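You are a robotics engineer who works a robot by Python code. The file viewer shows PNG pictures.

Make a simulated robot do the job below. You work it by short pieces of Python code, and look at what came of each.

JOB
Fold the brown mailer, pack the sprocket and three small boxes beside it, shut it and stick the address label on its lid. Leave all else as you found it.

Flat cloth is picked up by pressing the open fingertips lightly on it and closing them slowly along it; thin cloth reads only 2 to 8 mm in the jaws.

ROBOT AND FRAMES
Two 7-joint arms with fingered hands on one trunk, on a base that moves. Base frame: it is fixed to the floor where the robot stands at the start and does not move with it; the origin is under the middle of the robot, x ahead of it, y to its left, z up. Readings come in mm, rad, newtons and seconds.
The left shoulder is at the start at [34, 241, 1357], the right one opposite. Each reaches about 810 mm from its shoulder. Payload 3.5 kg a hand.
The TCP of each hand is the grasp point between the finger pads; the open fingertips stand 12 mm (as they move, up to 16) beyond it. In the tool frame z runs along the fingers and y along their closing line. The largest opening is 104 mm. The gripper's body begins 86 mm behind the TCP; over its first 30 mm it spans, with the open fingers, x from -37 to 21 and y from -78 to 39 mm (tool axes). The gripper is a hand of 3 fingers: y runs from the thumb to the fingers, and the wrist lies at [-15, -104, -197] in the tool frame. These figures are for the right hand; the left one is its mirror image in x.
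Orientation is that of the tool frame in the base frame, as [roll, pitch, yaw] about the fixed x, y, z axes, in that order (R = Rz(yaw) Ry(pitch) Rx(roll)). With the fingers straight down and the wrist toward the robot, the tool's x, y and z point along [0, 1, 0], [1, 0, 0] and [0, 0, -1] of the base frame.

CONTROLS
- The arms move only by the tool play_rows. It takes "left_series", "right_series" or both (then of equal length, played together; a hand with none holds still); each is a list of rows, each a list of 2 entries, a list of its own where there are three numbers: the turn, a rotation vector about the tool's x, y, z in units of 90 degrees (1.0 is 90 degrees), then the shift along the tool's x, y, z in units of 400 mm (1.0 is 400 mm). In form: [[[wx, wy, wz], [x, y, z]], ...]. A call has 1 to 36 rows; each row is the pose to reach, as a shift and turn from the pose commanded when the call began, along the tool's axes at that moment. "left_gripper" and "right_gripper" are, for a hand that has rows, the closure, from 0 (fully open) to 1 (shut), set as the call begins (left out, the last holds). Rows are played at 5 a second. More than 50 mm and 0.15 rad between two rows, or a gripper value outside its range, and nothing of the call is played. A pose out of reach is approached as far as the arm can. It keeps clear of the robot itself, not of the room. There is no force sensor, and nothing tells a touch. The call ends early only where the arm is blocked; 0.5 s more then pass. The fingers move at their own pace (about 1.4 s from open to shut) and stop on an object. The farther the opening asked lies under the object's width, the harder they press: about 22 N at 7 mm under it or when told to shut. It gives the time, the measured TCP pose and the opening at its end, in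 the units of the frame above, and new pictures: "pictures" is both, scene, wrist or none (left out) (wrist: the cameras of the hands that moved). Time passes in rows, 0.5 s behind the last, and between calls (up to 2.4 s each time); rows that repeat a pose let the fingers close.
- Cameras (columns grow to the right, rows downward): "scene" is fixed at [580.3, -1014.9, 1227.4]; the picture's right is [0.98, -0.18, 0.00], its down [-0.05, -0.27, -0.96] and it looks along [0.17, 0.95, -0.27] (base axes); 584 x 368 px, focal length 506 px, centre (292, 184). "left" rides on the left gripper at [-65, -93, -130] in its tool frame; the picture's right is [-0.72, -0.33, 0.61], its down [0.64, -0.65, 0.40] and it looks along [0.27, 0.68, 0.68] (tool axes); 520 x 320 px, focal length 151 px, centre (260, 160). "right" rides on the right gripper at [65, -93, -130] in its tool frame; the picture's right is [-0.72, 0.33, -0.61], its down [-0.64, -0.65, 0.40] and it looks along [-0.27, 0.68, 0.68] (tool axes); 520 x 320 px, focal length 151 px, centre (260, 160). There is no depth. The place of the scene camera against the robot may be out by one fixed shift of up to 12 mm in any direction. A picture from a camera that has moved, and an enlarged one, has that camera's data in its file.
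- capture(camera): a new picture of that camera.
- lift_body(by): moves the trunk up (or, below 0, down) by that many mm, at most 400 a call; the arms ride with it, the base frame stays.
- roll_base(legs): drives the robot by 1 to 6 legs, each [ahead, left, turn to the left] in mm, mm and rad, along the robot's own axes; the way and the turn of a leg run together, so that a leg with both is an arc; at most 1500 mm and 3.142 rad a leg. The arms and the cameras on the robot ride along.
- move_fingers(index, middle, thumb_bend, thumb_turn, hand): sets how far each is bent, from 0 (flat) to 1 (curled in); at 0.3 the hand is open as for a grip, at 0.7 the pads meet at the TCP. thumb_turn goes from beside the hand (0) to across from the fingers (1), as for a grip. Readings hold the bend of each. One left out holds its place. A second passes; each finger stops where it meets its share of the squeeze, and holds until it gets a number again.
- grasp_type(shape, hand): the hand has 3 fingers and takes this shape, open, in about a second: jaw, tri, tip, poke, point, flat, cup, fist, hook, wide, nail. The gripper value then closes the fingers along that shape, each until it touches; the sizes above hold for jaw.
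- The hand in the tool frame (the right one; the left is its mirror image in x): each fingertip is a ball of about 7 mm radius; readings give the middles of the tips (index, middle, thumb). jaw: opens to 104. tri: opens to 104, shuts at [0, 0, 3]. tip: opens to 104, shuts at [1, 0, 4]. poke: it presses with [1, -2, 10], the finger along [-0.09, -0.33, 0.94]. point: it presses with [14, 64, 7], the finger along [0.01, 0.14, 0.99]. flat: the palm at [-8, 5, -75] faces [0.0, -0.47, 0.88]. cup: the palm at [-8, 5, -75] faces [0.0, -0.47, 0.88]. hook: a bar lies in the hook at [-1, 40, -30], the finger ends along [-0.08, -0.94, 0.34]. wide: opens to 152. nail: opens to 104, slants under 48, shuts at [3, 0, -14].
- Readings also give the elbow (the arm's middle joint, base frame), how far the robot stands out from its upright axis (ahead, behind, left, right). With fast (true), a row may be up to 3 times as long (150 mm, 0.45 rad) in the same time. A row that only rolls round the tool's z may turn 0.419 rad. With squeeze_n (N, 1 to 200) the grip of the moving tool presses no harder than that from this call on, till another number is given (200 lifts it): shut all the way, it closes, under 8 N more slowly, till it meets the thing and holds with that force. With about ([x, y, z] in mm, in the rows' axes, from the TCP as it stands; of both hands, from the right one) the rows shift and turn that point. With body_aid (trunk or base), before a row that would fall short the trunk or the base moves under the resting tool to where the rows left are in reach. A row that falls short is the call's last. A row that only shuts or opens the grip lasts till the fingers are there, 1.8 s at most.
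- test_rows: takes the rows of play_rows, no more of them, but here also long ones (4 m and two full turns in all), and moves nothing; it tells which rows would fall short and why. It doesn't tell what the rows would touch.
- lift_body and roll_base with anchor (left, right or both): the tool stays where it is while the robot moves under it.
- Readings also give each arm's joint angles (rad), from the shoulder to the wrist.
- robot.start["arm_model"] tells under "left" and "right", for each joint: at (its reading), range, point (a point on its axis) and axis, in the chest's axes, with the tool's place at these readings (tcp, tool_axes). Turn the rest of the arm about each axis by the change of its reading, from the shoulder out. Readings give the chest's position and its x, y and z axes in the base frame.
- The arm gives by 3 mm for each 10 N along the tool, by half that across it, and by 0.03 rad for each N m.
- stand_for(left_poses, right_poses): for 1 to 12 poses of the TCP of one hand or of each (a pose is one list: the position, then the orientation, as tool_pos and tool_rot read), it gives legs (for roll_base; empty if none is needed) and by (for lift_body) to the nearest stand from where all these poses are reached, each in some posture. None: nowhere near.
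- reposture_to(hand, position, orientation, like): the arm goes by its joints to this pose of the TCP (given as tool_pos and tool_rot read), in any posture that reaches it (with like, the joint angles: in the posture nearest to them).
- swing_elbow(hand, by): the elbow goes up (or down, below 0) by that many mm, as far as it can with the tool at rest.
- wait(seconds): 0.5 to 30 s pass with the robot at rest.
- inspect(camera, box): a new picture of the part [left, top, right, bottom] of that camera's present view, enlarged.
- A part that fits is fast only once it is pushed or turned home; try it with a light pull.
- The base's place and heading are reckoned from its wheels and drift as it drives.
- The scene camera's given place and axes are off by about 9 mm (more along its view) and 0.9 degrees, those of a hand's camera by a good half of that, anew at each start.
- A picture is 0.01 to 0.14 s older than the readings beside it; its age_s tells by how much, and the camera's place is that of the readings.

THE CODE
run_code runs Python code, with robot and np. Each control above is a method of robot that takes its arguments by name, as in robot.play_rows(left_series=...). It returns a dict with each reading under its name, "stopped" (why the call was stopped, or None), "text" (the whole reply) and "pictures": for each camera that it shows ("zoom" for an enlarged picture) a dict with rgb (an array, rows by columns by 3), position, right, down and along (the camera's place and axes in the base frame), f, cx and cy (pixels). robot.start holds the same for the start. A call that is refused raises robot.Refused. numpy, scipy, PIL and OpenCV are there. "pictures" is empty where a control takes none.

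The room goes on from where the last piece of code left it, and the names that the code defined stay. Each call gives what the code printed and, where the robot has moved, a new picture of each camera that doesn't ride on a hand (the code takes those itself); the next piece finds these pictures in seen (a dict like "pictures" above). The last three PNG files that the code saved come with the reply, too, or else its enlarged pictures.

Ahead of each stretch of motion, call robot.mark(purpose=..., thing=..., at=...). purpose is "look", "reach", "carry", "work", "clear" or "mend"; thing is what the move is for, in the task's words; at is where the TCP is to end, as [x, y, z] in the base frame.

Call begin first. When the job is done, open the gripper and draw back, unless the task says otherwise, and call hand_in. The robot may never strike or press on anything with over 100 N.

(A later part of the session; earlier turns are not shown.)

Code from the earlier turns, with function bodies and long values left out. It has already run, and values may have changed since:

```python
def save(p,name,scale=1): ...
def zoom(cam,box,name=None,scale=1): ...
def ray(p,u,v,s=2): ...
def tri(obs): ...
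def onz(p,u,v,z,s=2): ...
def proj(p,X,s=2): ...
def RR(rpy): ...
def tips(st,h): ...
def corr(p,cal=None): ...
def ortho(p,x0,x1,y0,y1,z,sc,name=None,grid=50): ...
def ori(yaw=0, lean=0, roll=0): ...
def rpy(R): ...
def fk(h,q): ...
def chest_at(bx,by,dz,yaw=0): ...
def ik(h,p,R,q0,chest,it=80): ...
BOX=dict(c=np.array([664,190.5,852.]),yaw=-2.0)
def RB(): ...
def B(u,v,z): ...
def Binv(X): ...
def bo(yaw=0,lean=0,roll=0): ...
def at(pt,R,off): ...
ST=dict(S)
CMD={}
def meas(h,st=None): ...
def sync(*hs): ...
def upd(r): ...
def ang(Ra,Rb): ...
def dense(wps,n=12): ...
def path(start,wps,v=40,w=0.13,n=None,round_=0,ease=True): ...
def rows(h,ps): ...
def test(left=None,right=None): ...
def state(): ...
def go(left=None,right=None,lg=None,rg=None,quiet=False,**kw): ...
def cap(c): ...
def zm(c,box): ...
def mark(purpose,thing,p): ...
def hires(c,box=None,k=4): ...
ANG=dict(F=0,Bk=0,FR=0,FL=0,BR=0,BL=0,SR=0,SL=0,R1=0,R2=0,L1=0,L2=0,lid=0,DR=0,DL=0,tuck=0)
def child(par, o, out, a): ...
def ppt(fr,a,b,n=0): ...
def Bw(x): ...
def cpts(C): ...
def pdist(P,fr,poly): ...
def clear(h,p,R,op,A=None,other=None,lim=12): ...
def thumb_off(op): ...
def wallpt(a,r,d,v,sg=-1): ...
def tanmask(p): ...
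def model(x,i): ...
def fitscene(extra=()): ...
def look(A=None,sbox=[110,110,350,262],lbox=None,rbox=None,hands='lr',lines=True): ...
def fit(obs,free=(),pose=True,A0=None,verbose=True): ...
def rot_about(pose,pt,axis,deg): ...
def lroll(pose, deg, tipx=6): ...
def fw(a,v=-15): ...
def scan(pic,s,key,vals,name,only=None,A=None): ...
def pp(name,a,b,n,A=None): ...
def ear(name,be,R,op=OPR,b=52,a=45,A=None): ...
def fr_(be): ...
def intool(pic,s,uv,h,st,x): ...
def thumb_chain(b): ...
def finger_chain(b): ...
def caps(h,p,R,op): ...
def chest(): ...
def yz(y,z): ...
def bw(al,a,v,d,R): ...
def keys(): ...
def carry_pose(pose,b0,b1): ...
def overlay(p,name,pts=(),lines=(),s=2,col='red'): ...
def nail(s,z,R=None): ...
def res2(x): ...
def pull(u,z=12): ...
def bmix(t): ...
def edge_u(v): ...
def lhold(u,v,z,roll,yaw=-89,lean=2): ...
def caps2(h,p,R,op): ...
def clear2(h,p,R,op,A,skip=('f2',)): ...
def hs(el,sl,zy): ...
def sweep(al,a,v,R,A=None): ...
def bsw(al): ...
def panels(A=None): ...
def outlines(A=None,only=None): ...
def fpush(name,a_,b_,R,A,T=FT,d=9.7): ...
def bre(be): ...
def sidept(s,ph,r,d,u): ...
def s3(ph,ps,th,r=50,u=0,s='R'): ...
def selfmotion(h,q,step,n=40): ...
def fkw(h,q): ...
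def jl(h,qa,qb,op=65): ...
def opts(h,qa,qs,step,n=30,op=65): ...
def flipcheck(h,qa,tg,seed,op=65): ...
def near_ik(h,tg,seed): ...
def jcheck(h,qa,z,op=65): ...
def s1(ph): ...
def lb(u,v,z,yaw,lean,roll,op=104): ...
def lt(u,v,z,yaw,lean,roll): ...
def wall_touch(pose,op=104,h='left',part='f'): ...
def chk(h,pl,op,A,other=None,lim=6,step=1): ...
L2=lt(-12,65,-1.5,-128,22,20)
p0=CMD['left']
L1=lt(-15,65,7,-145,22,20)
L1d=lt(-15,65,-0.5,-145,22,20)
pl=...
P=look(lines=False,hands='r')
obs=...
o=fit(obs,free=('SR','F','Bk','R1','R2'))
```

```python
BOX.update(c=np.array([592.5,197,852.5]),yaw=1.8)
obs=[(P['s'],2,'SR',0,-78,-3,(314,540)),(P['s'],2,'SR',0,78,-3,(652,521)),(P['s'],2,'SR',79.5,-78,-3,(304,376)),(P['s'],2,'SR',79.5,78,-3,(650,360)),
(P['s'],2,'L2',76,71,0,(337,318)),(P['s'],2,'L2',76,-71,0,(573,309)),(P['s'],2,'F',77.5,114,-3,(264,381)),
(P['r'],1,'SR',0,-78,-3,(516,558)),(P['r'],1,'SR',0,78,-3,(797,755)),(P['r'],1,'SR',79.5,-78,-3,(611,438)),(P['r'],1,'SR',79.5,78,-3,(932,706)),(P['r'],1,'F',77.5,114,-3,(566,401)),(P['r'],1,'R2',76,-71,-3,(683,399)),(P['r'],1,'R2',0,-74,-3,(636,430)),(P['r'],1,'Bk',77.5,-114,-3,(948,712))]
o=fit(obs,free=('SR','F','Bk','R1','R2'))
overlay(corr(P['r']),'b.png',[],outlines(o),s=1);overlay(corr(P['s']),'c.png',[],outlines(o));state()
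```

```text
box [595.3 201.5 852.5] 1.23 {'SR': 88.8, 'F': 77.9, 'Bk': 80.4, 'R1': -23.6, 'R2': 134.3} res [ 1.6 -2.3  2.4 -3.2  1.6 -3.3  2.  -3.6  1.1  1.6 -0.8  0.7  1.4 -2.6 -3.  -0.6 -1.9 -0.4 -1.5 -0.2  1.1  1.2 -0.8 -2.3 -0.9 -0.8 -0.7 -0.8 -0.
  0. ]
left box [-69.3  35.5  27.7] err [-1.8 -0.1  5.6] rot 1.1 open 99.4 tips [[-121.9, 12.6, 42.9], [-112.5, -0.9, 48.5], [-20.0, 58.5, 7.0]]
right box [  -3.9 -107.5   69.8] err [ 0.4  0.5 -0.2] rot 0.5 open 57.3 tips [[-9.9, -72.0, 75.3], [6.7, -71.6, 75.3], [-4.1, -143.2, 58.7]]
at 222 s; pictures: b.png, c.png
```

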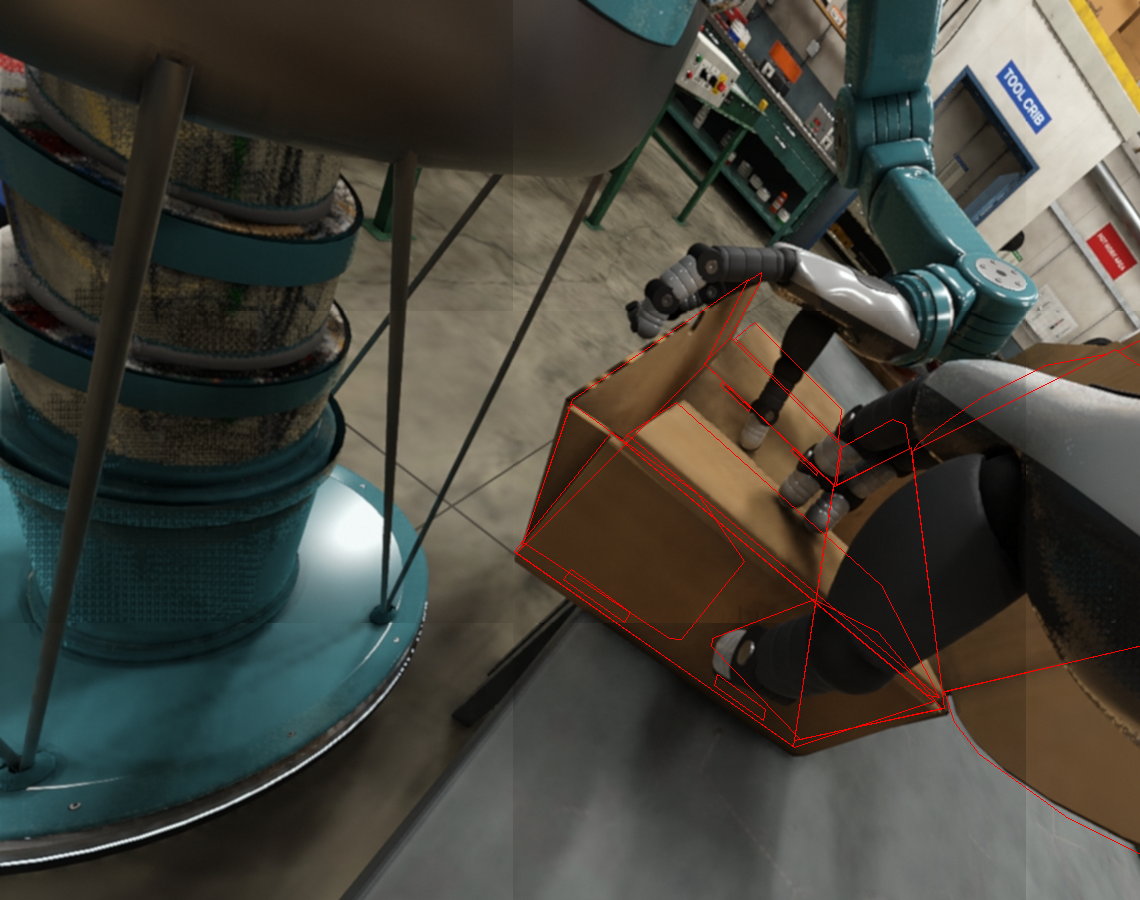

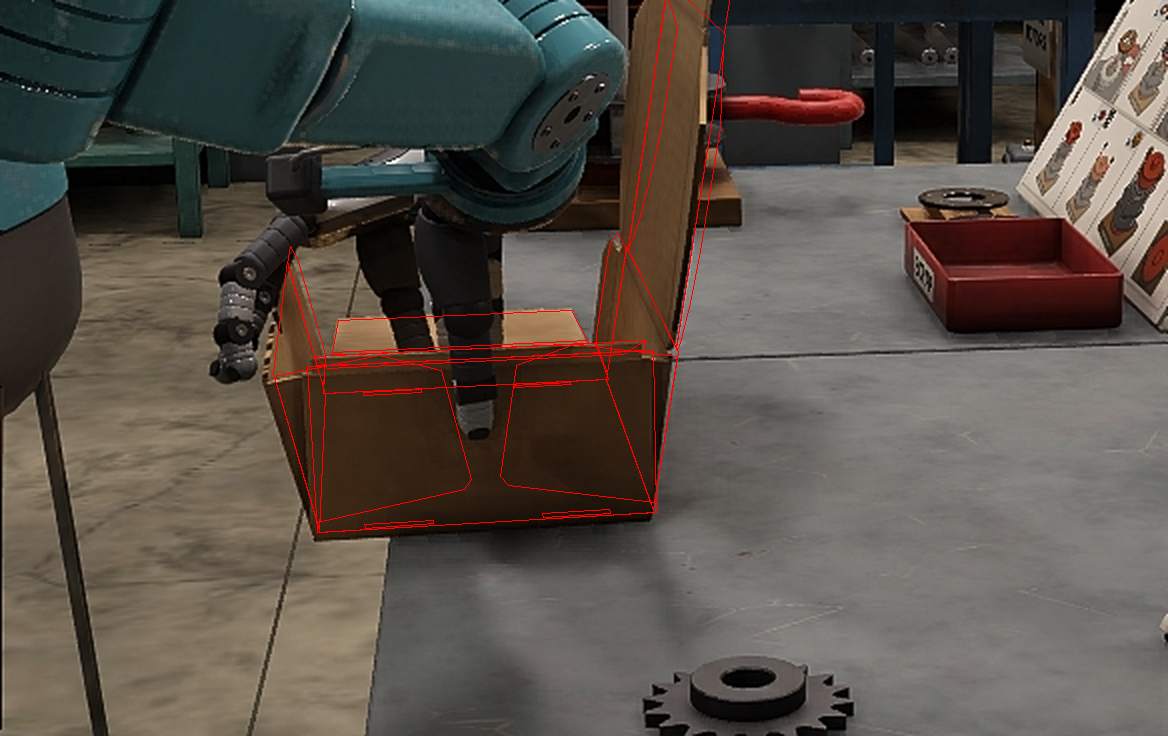

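```python
S_,R_=corr(P['s']),corr(P['r'])
for nm,a,b in[('bf',(314,540),(516,558)),('bb',(652,521),(797,755)),('tf',(304,376),(611,438)),('tb',(650,360),(932,706)),('Ftop',(264,381),(566,401)),('Bktop',(672,359),(948,712)),('strip',(312,360),(636,430))]:
    X,e=tri([(S_,*a,2),(R_,*b,1)]);print(nm,X.round(1),Binv(X).round(1),e)
for nm,a,b in[('bf',(314,540),(516,558)),('bb',(652,521),(797,755))]:
    print(nm,Binv(onz(S_,*a,850,2)).round(1),Binv(onz(R_,*b,850,1)).round(1))
```

```text
bf [519.9  83.2 849. ] [ -77.9 -116.6   -3.5] [1.8, 1.8]
bb [675.3  82.8 851.5] [  77.4 -120.4   -1. ] [2.8, 2.8]
tf [519.   85.6 926.5] [ -78.7 -114.2   74. ] [1.2, 1.2]
tb [674.6  82.1 929.8] [  76.7 -121.1   77.3] [1.7, 1.7]
Ftop [501.2  88.6 923.9] [ -96.6 -110.9   71.4] [1.3, 1.3]
Bktop [685.2  85.7 929.3] [  87.4 -117.8   76.8] [2.2, 2.2]
strip [522.9  88.6 933.1] [ -74.8 -111.3   80.6] [1.3, 1.3]
bf [ -79.6 -119.5   -2.5] [ -76.  -117.3   -2.5]
bb [  75.3 -122.1   -2.5] [  82.2 -117.7   -2.5]
at 222 s; pictures: none, as the robot has not moved
```

```python
ANG.update(F=78,Bk=83,SR=89)
def rp(zt,lean,op=42,v=-126,u=0,s='R'):
    k=1 if s=='R' else -1
    return at(B(u,k*v,zt),bo(90*k,lean),thumb_off(op))
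r1=rp(68,29)
print(Binv(r1[0]+r1[1]@[0,28.5,4]))
Lp=rot_about(CMD['left'],tips(ST,'left')[2],[0,0,1],21)
pr=path(CMD['right'],[(CMD['right'][0]*.5+r1[0]*.5+[0,0,4],bo(90,22)),r1],v=10,round_=3)
pl=[CMD['left']]*2+path(CMD['left'],[Lp],w=0.08)
print(len(pr),len(pl));test(left=pl,right=pr)
mark('mend','brown mailer: front wall upright',Lp[0])
go(left=pl,right=pr,rg=1-42/104)
P=look(lines=False,hands='r')
```

```text
[  0.  -75.9  95.2]
4 8
every row is in reach
left fingertips at the last pose, as now bent (base frame): [[500.0, 179.0, 890.0], [514.0, 170.0, 896.0], [577.0, 259.0, 852.0]]
right fingertips at the last pose, as now bent (base frame): [[591.0, 132.0, 952.0], [608.0, 132.0, 951.0], [598.0, 68.0, 917.0]]
left box [-55.3  19.   27.1] err [ 0.8 -1.1  5. ] rot 1.4 open 98.9 tips [[-96.8, -20.8, 42.1], [-84.6, -30.6, 47.0], [-14.2, 57.5, 8.1]]
right box [  -0.6 -104.5   84.3] err [-0.5 -1.8 -0.6] rot 0.2 open 43.8 tips [[-6.1, -77.4, 93.7], [11.0, -78.1, 95.5], [-0.9, -128.7, 66.6]]
at 224 s; pictures: scene, c.png, b.png
```

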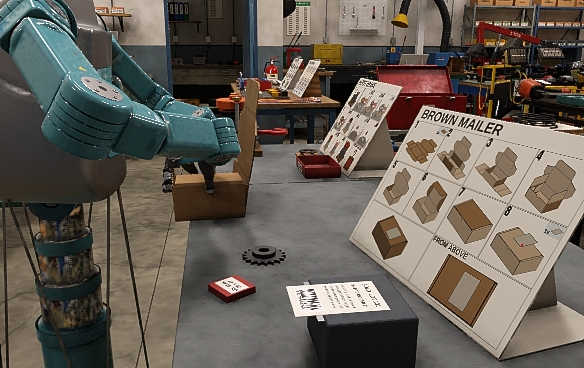

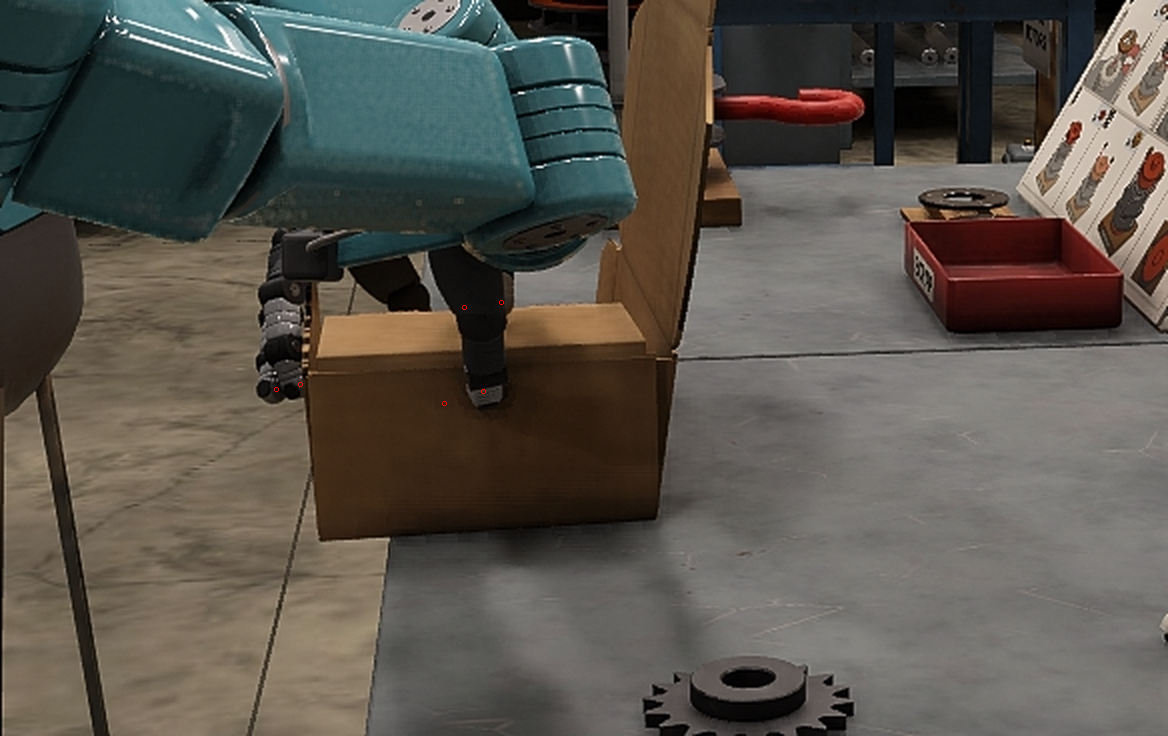

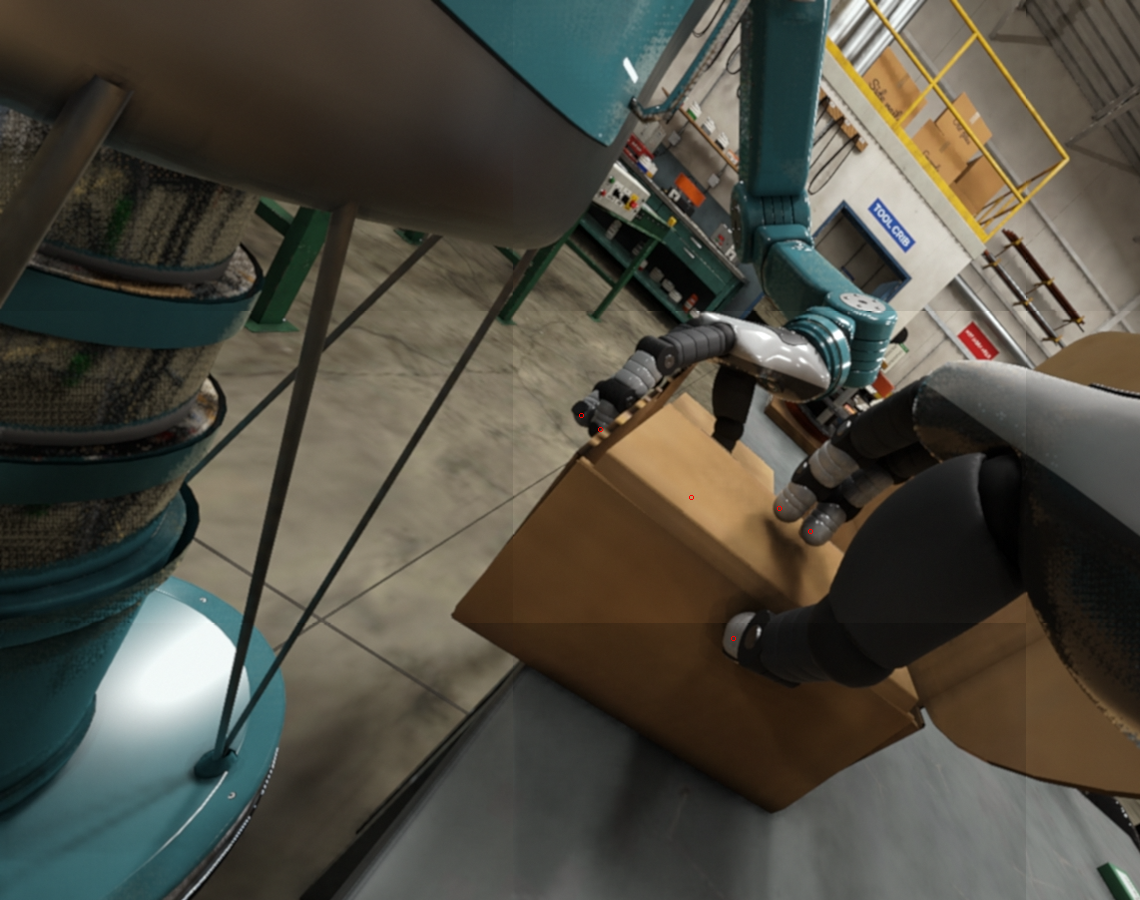

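```python
BOX['c']=B(2.3,0,0);ANG.update(F=89)
r2=rp(55,8)
print(Binv(r2[0]+r2[1]@[0,28.5,4]))
pr=path(CMD['right'],[r2],v=8,w=0.08)
test(right=pr)
mark('work','brown mailer: right inner wall',r2[0])
go(right=pr)
P=look(lines=False,hands='r')
```

```text
[  0.  -69.5  62.4]
every row is in reach
right fingertips at the last pose, as now bent (base frame): [[593.0, 132.0, 915.0], [610.0, 132.0, 916.0], [600.0, 74.0, 908.0]]
left box [-57.6  19.   27. ] err [ 0.8 -1.1  4.9] rot 1.2 open 98.9 tips [[-99.0, -20.8, 42.2], [-85.4, -29.7, 47.7], [-17.8, 58.3, 9.2]]
right box [   0.8 -100.4   64. ] err [ 0.9 -2.1  1.6] rot 0.2 open 41.5 tips [[-4.8, -71.7, 63.1], [13.2, -71.7, 63.7], [0.3, -130.1, 55.1]]
at 226 s; pictures: scene, c.png, b.png
```

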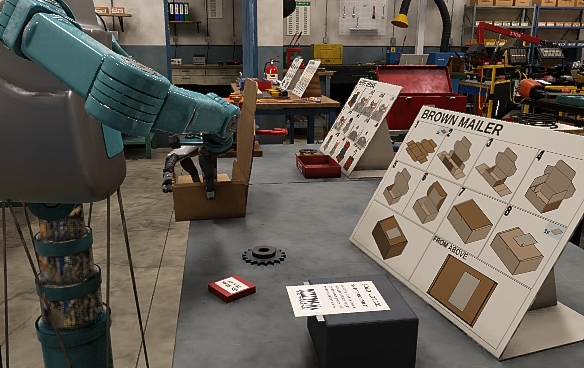

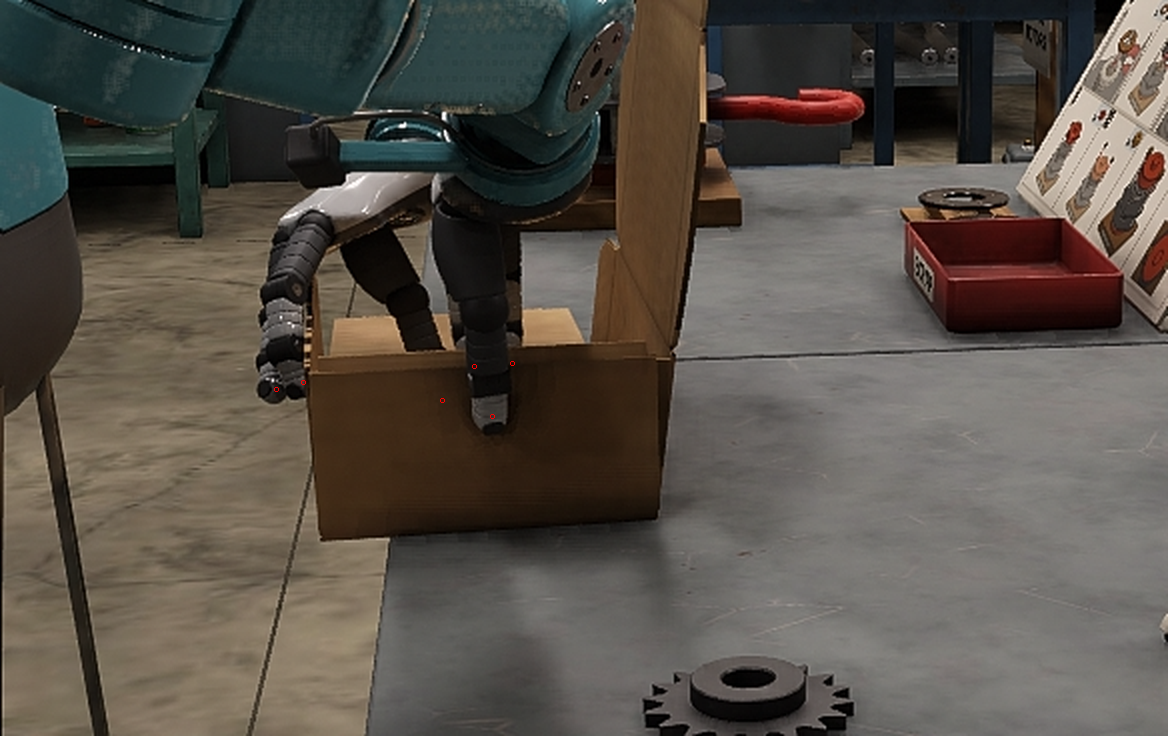

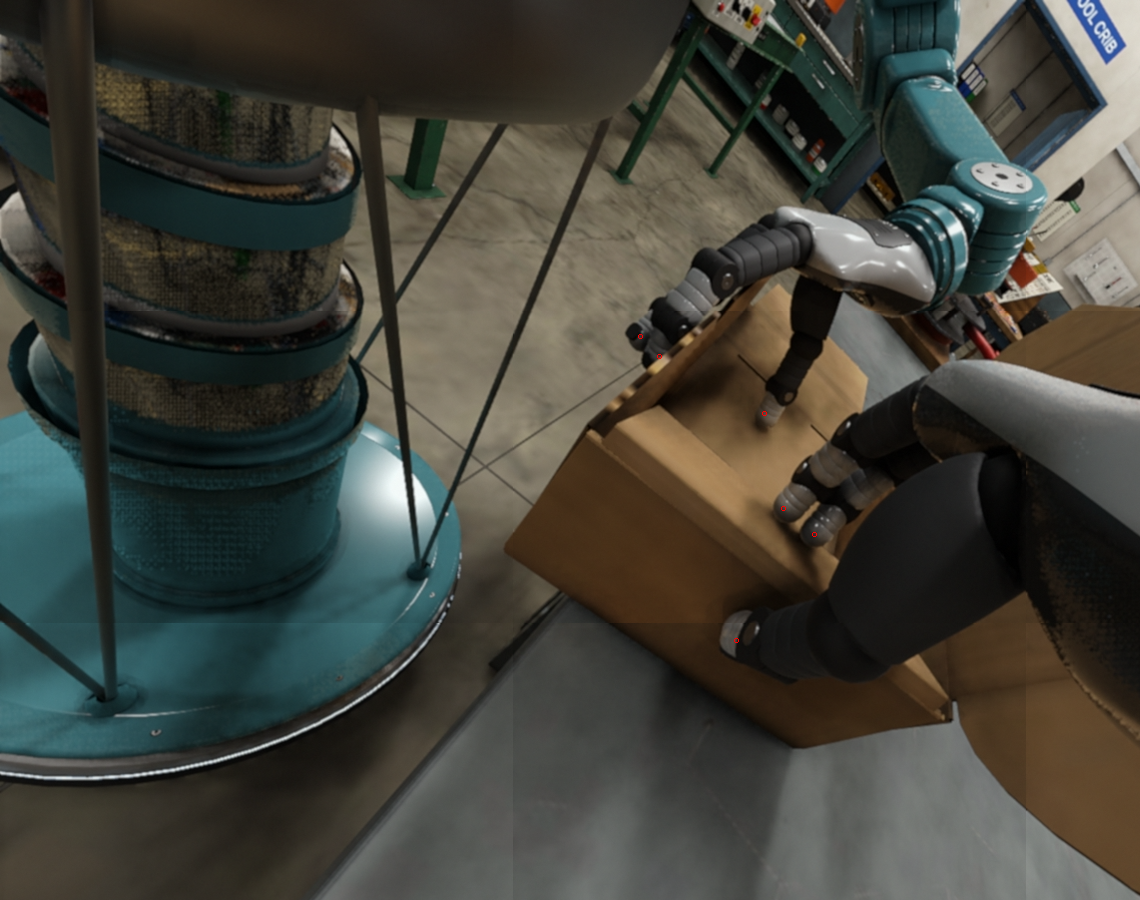

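```python
r3=rp(42,2,op=27,v=-127)
print(Binv(r3[0]+r3[1]@[0,21,4]))
pr=path(CMD['right'],[r3],n=3)
mark('work','brown mailer: right inner wall',r3[0])
go(right=pr,rg=1-27/104)
print(ST['right_bend'])
P=look(lines=False,hands='r',rbox=[130,80,360,290])
```

```text
[  0. -85.  43.]
left box [-56.3  19.3  26.9] err [ 2.1 -0.7  4.8] rot 1.2 open 98.2 tips [[-97.7, -20.4, 42.1], [-83.2, -28.6, 46.8], [-16.8, 58.6, 8.8]]
right box [   1.3 -107.1   46.4] err [ 1.3 -1.   0.2] rot 0.2 open 33.6 tips [[-4.7, -83.8, 43.1], [11.9, -82.5, 42.8], [2.0, -128.5, 43.6]]
[0.58, 0.57, 0.58, 1.0]
at 228 s; pictures: scene, c.png, b.png
```

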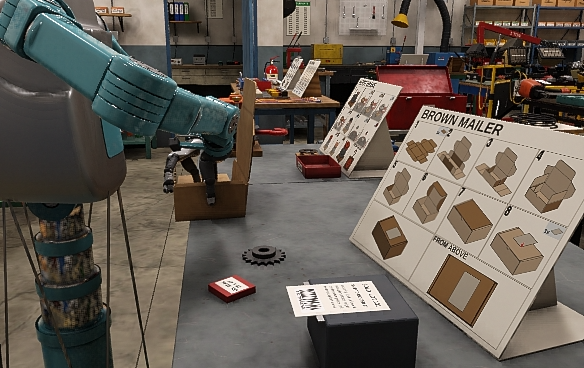

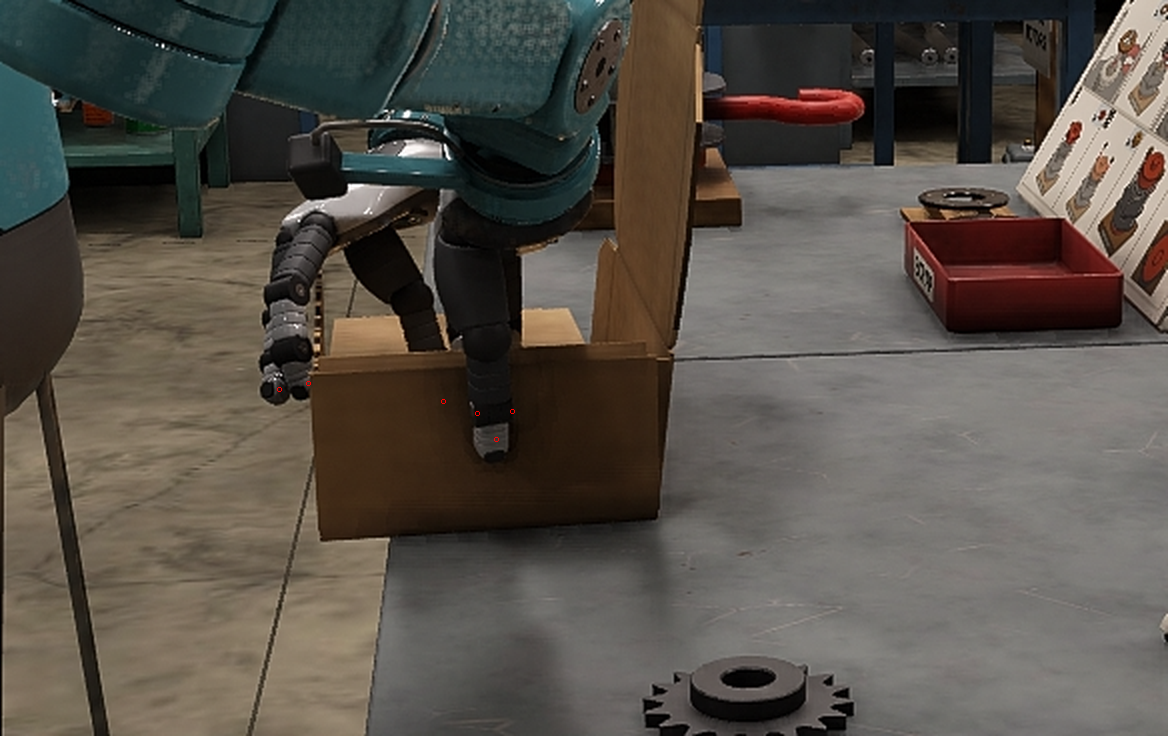

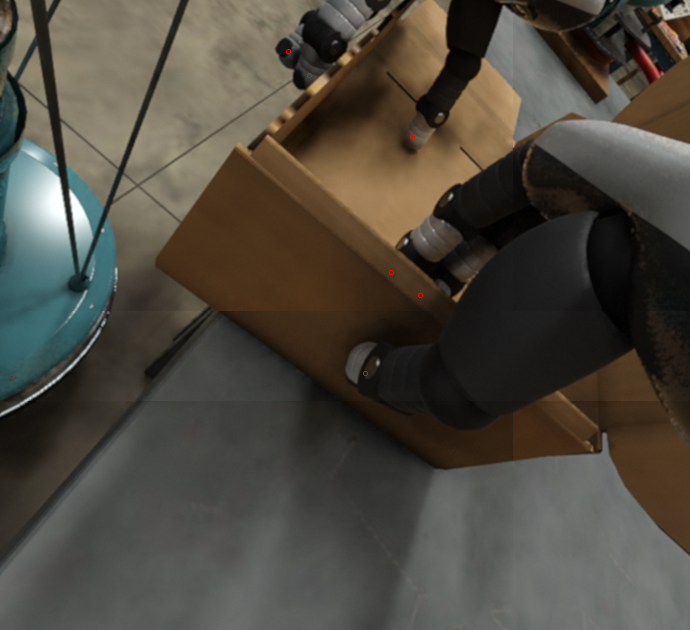

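```python
r4=(B(0,-113.5,35),bo(90,0))
pr=path(CMD['right'],[r4],n=2)+[r4]*2
mark('work','brown mailer: lock the right wall',r4[0])
go(right=pr,rg=1)
print(ST['right_bend'])
P=look(lines=False,hands='lr',rbox=[130,80,360,290],lbox=[140,0,520,300])
```

```text
left box [-56.3  19.3  26.7] err [ 2.1 -0.7  4.6] rot 1.3 open 99.3 tips [[-97.7, -20.5, 41.8], [-84.1, -30.7, 46.8], [-16.9, 58.6, 8.7]]
right box [   0.6 -116.1   39.4] err [ 0.6 -2.6  4.4] rot 0.2 open 17.9 tips [[-5.3, -104.9, 36.9], [12.3, -104.3, 37.0], [0.5, -127.4, 37.9]]
[0.69, 0.68, 0.63, 1.0]
at 229 s; pictures: scene, c.png, a.png, b.png
```

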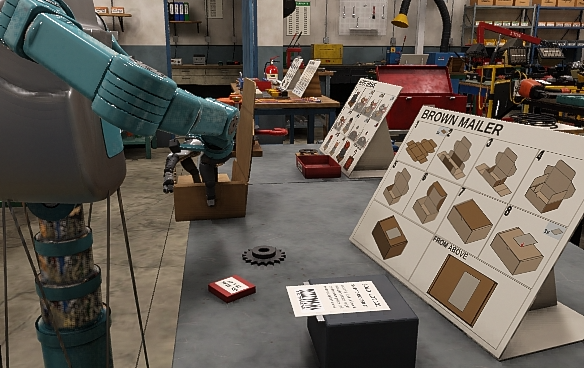

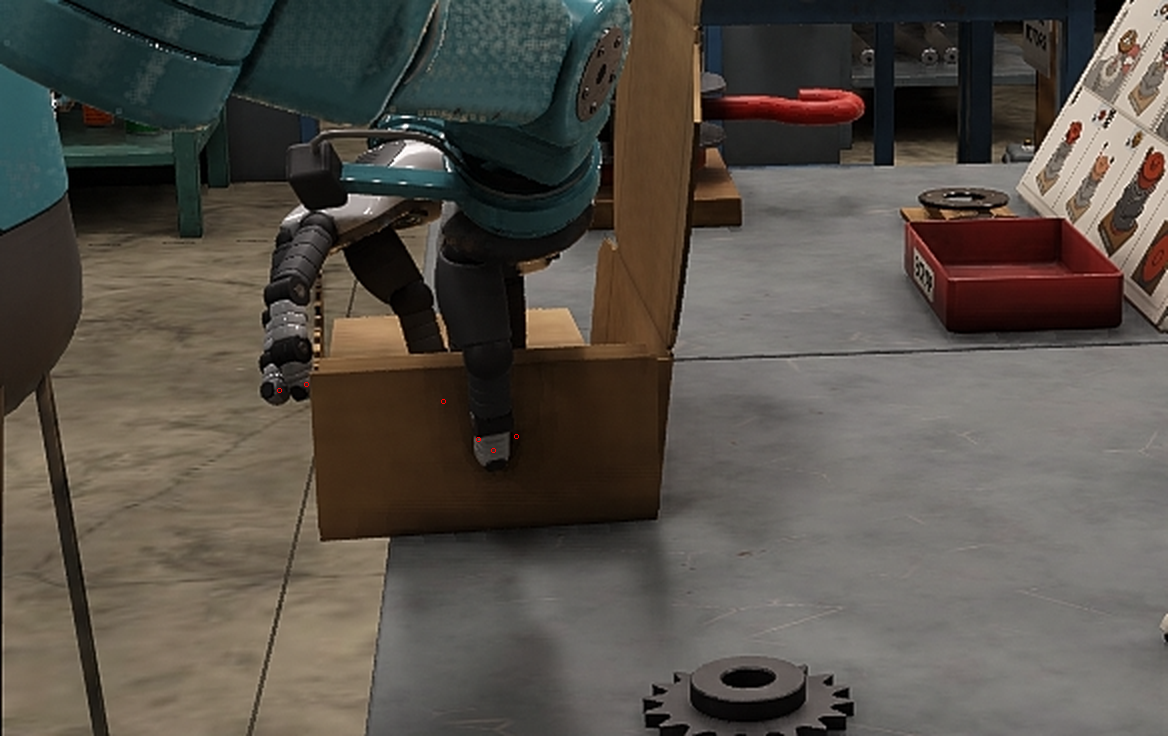

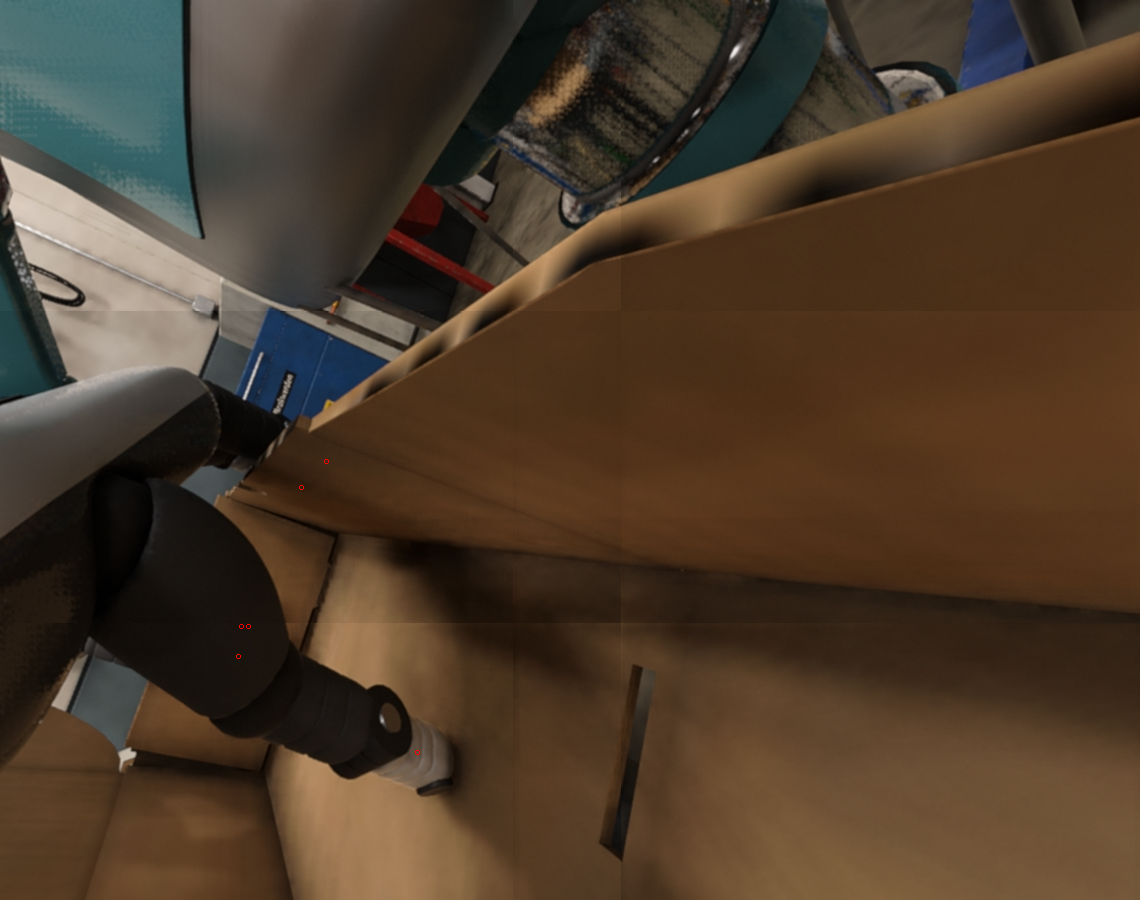

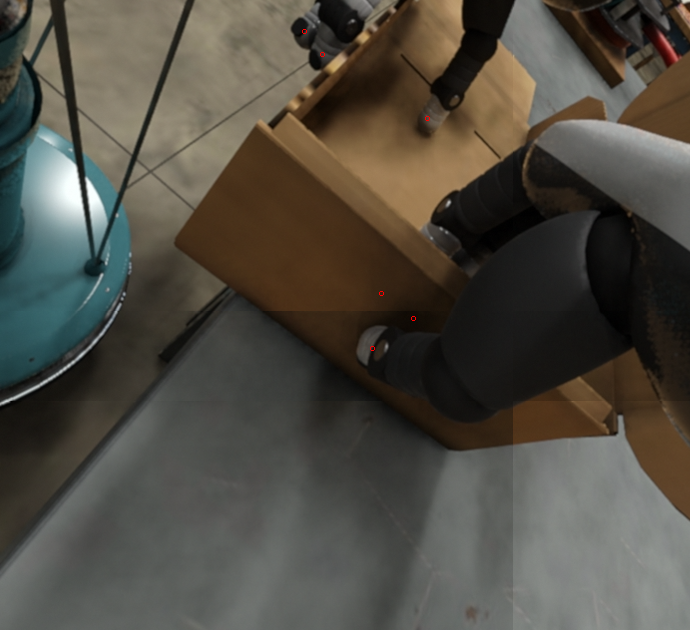

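```python
z1=zm('left',[195,150,275,220]);save(z1,'a.png',2.5)
z2=zm('left',[160,215,250,275]);save(z2,'b.png',2.5)
z3=zm('scene',[160,170,255,230]);save(z3,'c.png',2.5)
```

```text
at 229 s; pictures: a.png, b.png, c.png
```

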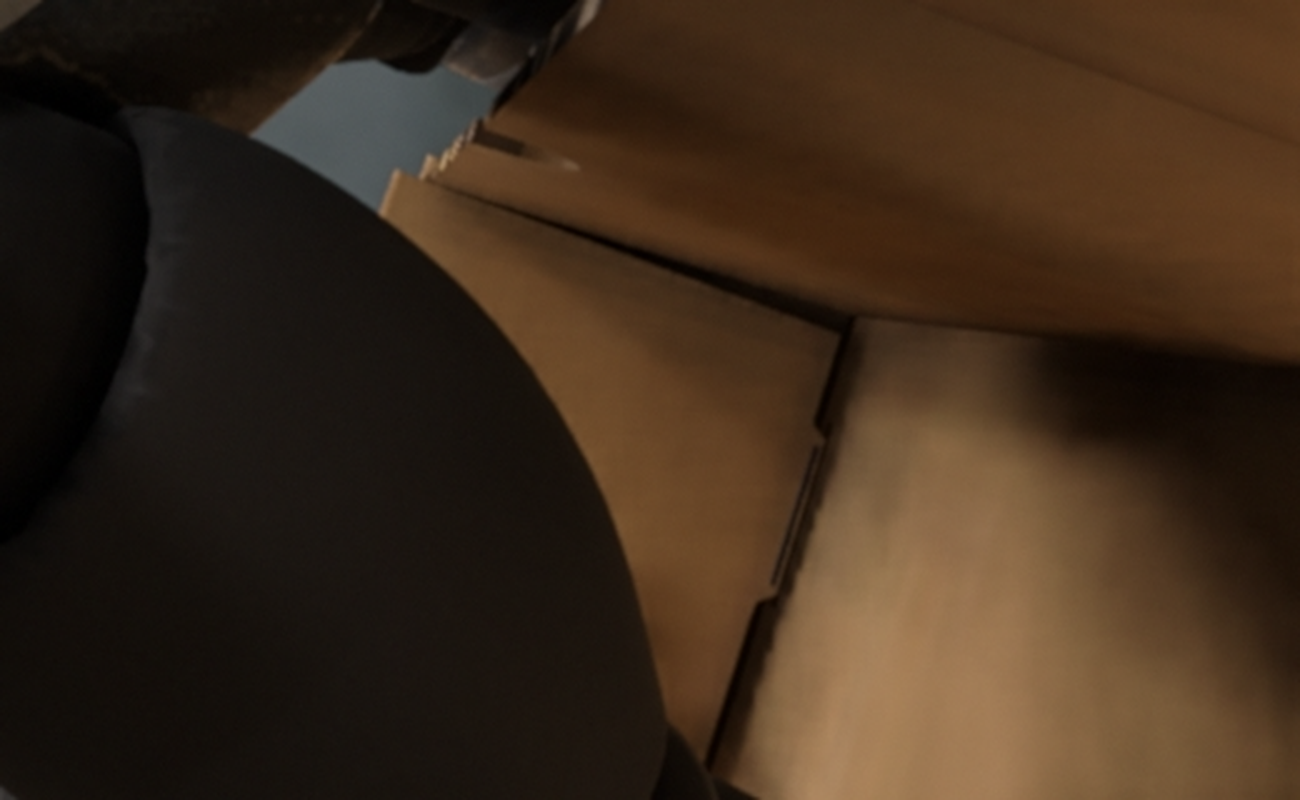

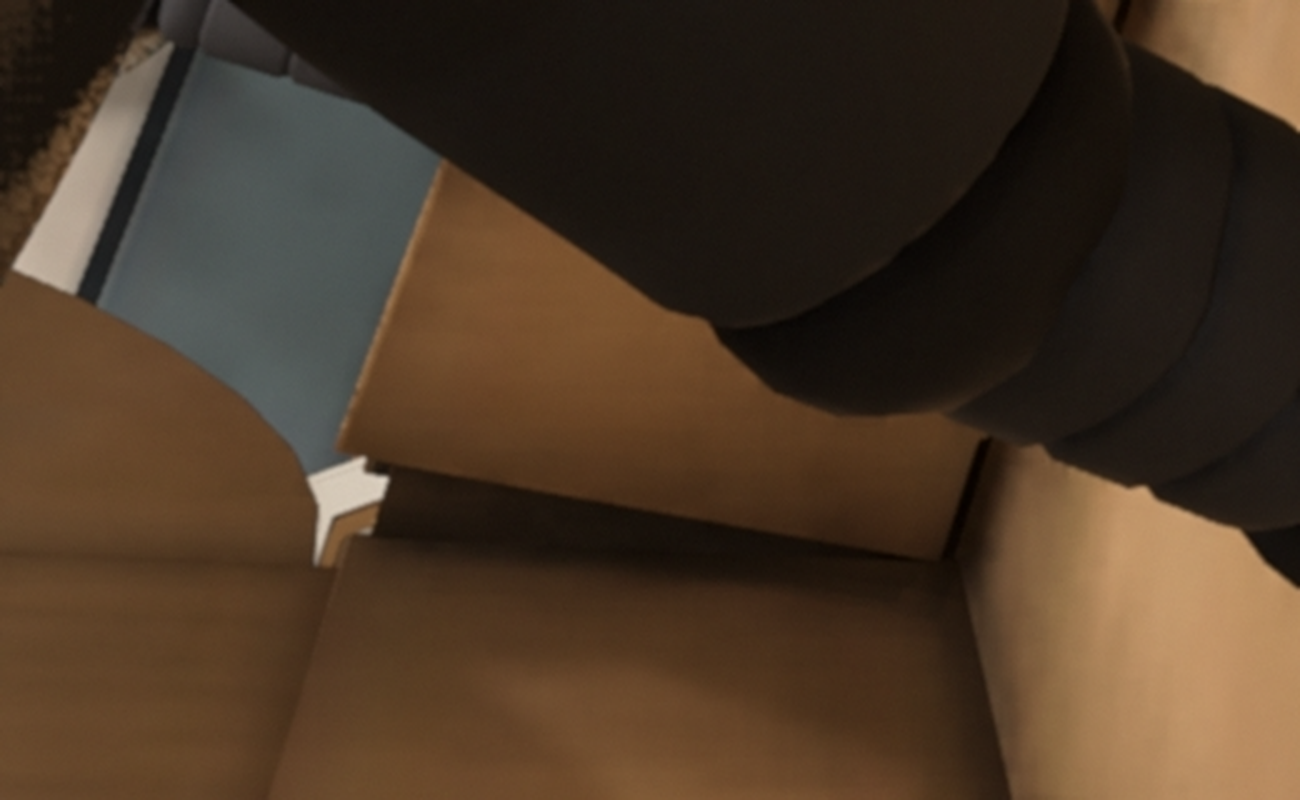

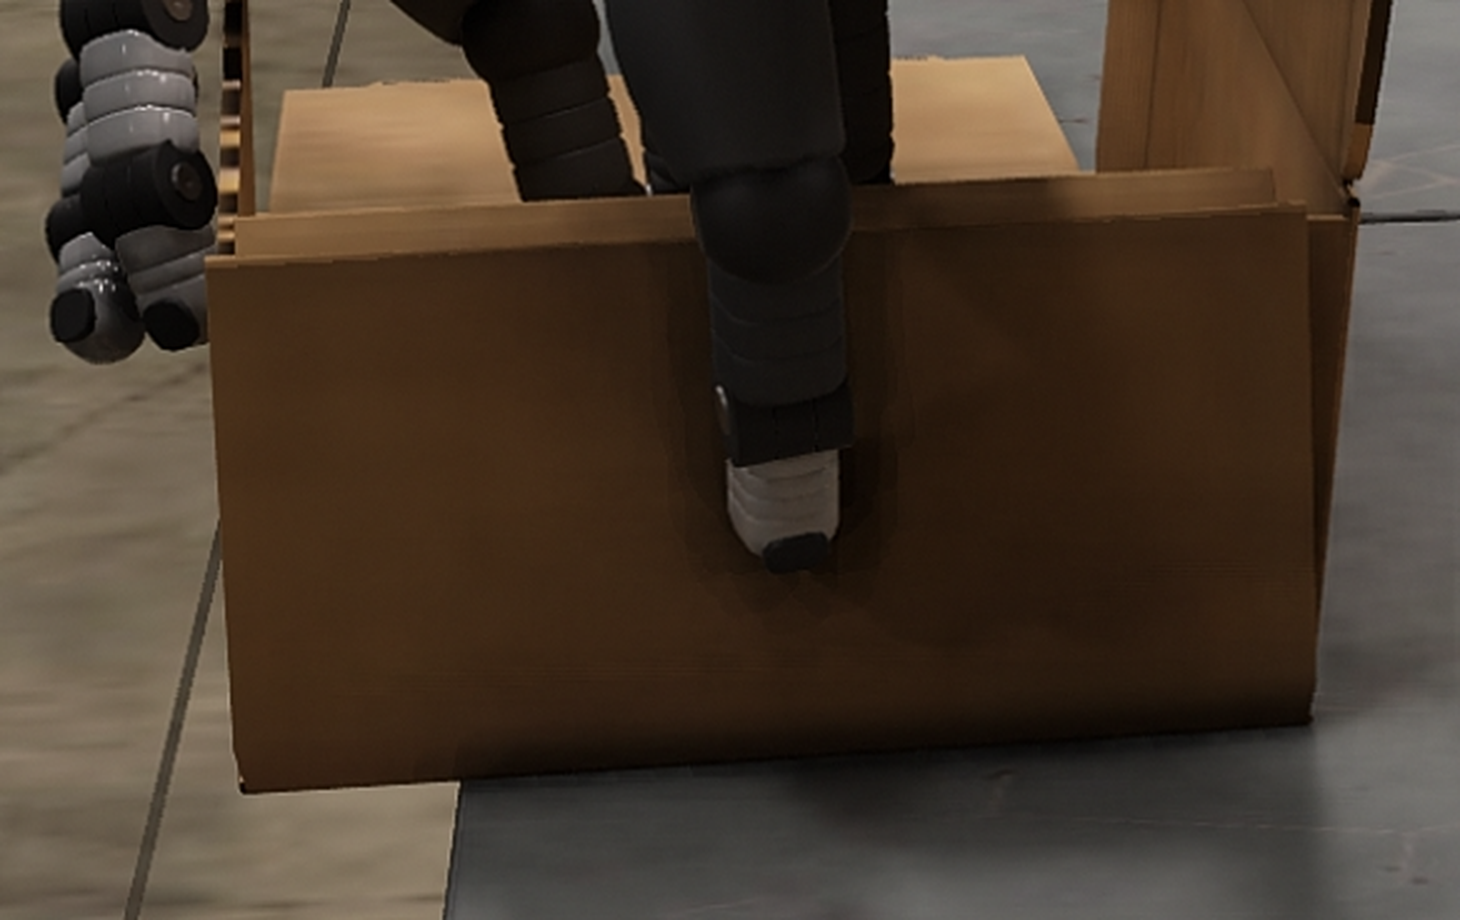

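```python
def onv(p,u,v,vv,s=2):
    o,d=ray(p,u,v,s);ob=Binv(o);db=d@RB();return ob+db*(vv-ob[1])/db[1]
def onu(p,u,v,uu,s=2):
    o,d=ray(p,u,v,s);ob=Binv(o);db=d@RB();return ob+db*(uu-ob[0])/db[0]
Z1,Z2,Z3=corr(z1),corr(z2),corr(z3)
print('cam',Binv(Z1['position']))
for nm,uv in[('low corner',(838,335)),('base corner',(857,318)),('tab top a',(816,428)),('tab bot a',(825,437)),('tab bot b',(773,597)),('tab top b',(759,602)),('top corner',(398,172)),('slot edge',(815,450))]: print(nm,onv(Z1,*uv,-111.5,2.5).round(1))
for nm,uv in[('low corner',(943,557)),('base corner',(958,557)),('top corner',(338,448)),('bk top',(352,535))]: print(nm,onv(Z2,*uv,-111.5,2.5).round(1))
for nm,uv,vv in[('outer top f',(206,265),-120),('outer top b',(1306,212),-120),('outer bot f',(243,793),-120),('outer bot b',(1311,722),-120),('strip top f',(236,218),-114),('strip top b',(1272,169),-114),('ear top',(1340,218),-116),('bk top',(1358,210),-116)]: print(nm,onv(Z3,*uv,vv,2.5).round(1))
```

```text
cam [-59.8 174.1  81.4]
low corner [ -70.1 -111.5    2.2]
base corner [ -73.9 -111.5   -0.1]
tab top a [ -54.2 -111.5    0.8]
tab bot a [ -53.2 -111.5   -1.2]
tab bot b [ -25.7 -111.5   -1.2]
tab top b [ -24.4 -111.5    0.8]
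top corner [ -72.4 -111.5   79.1]
slot edge [ -50.7 -111.5   -0.3]
low corner [  73.5 -111.5    0.6]
base corner [  73.2 -111.5   -1.4]
top corner [  73.  -111.5   78.6]
bk top [  82.4 -111.5   73.4]
outer top f [ -79.6 -120.    76.4]
outer top b [  77.  -120.    76.4]
outer bot f [ -78.7 -120.    -3. ]
outer bot b [  76.3 -120.    -2.2]
strip top f [ -75.2 -114.    81.5]
strip top b [  72.8 -114.    81.5]
ear top [  82.5 -116.    74.1]
bk top [  85.1 -116.    75.2]
at 229 s; pictures: none, as the robot has not moved
```

```python
z1=zm('right',[200,105,265,145]);save(z1,'a.png',2.5)
z2=zm('right',[295,195,360,235]);save(z2,'b.png',2.5)
z3=zm('left',[225,172,265,212]);save(z3,'c.png',2.5)
```

```text
at 229 s; pictures: a.png, b.png, c.png
```

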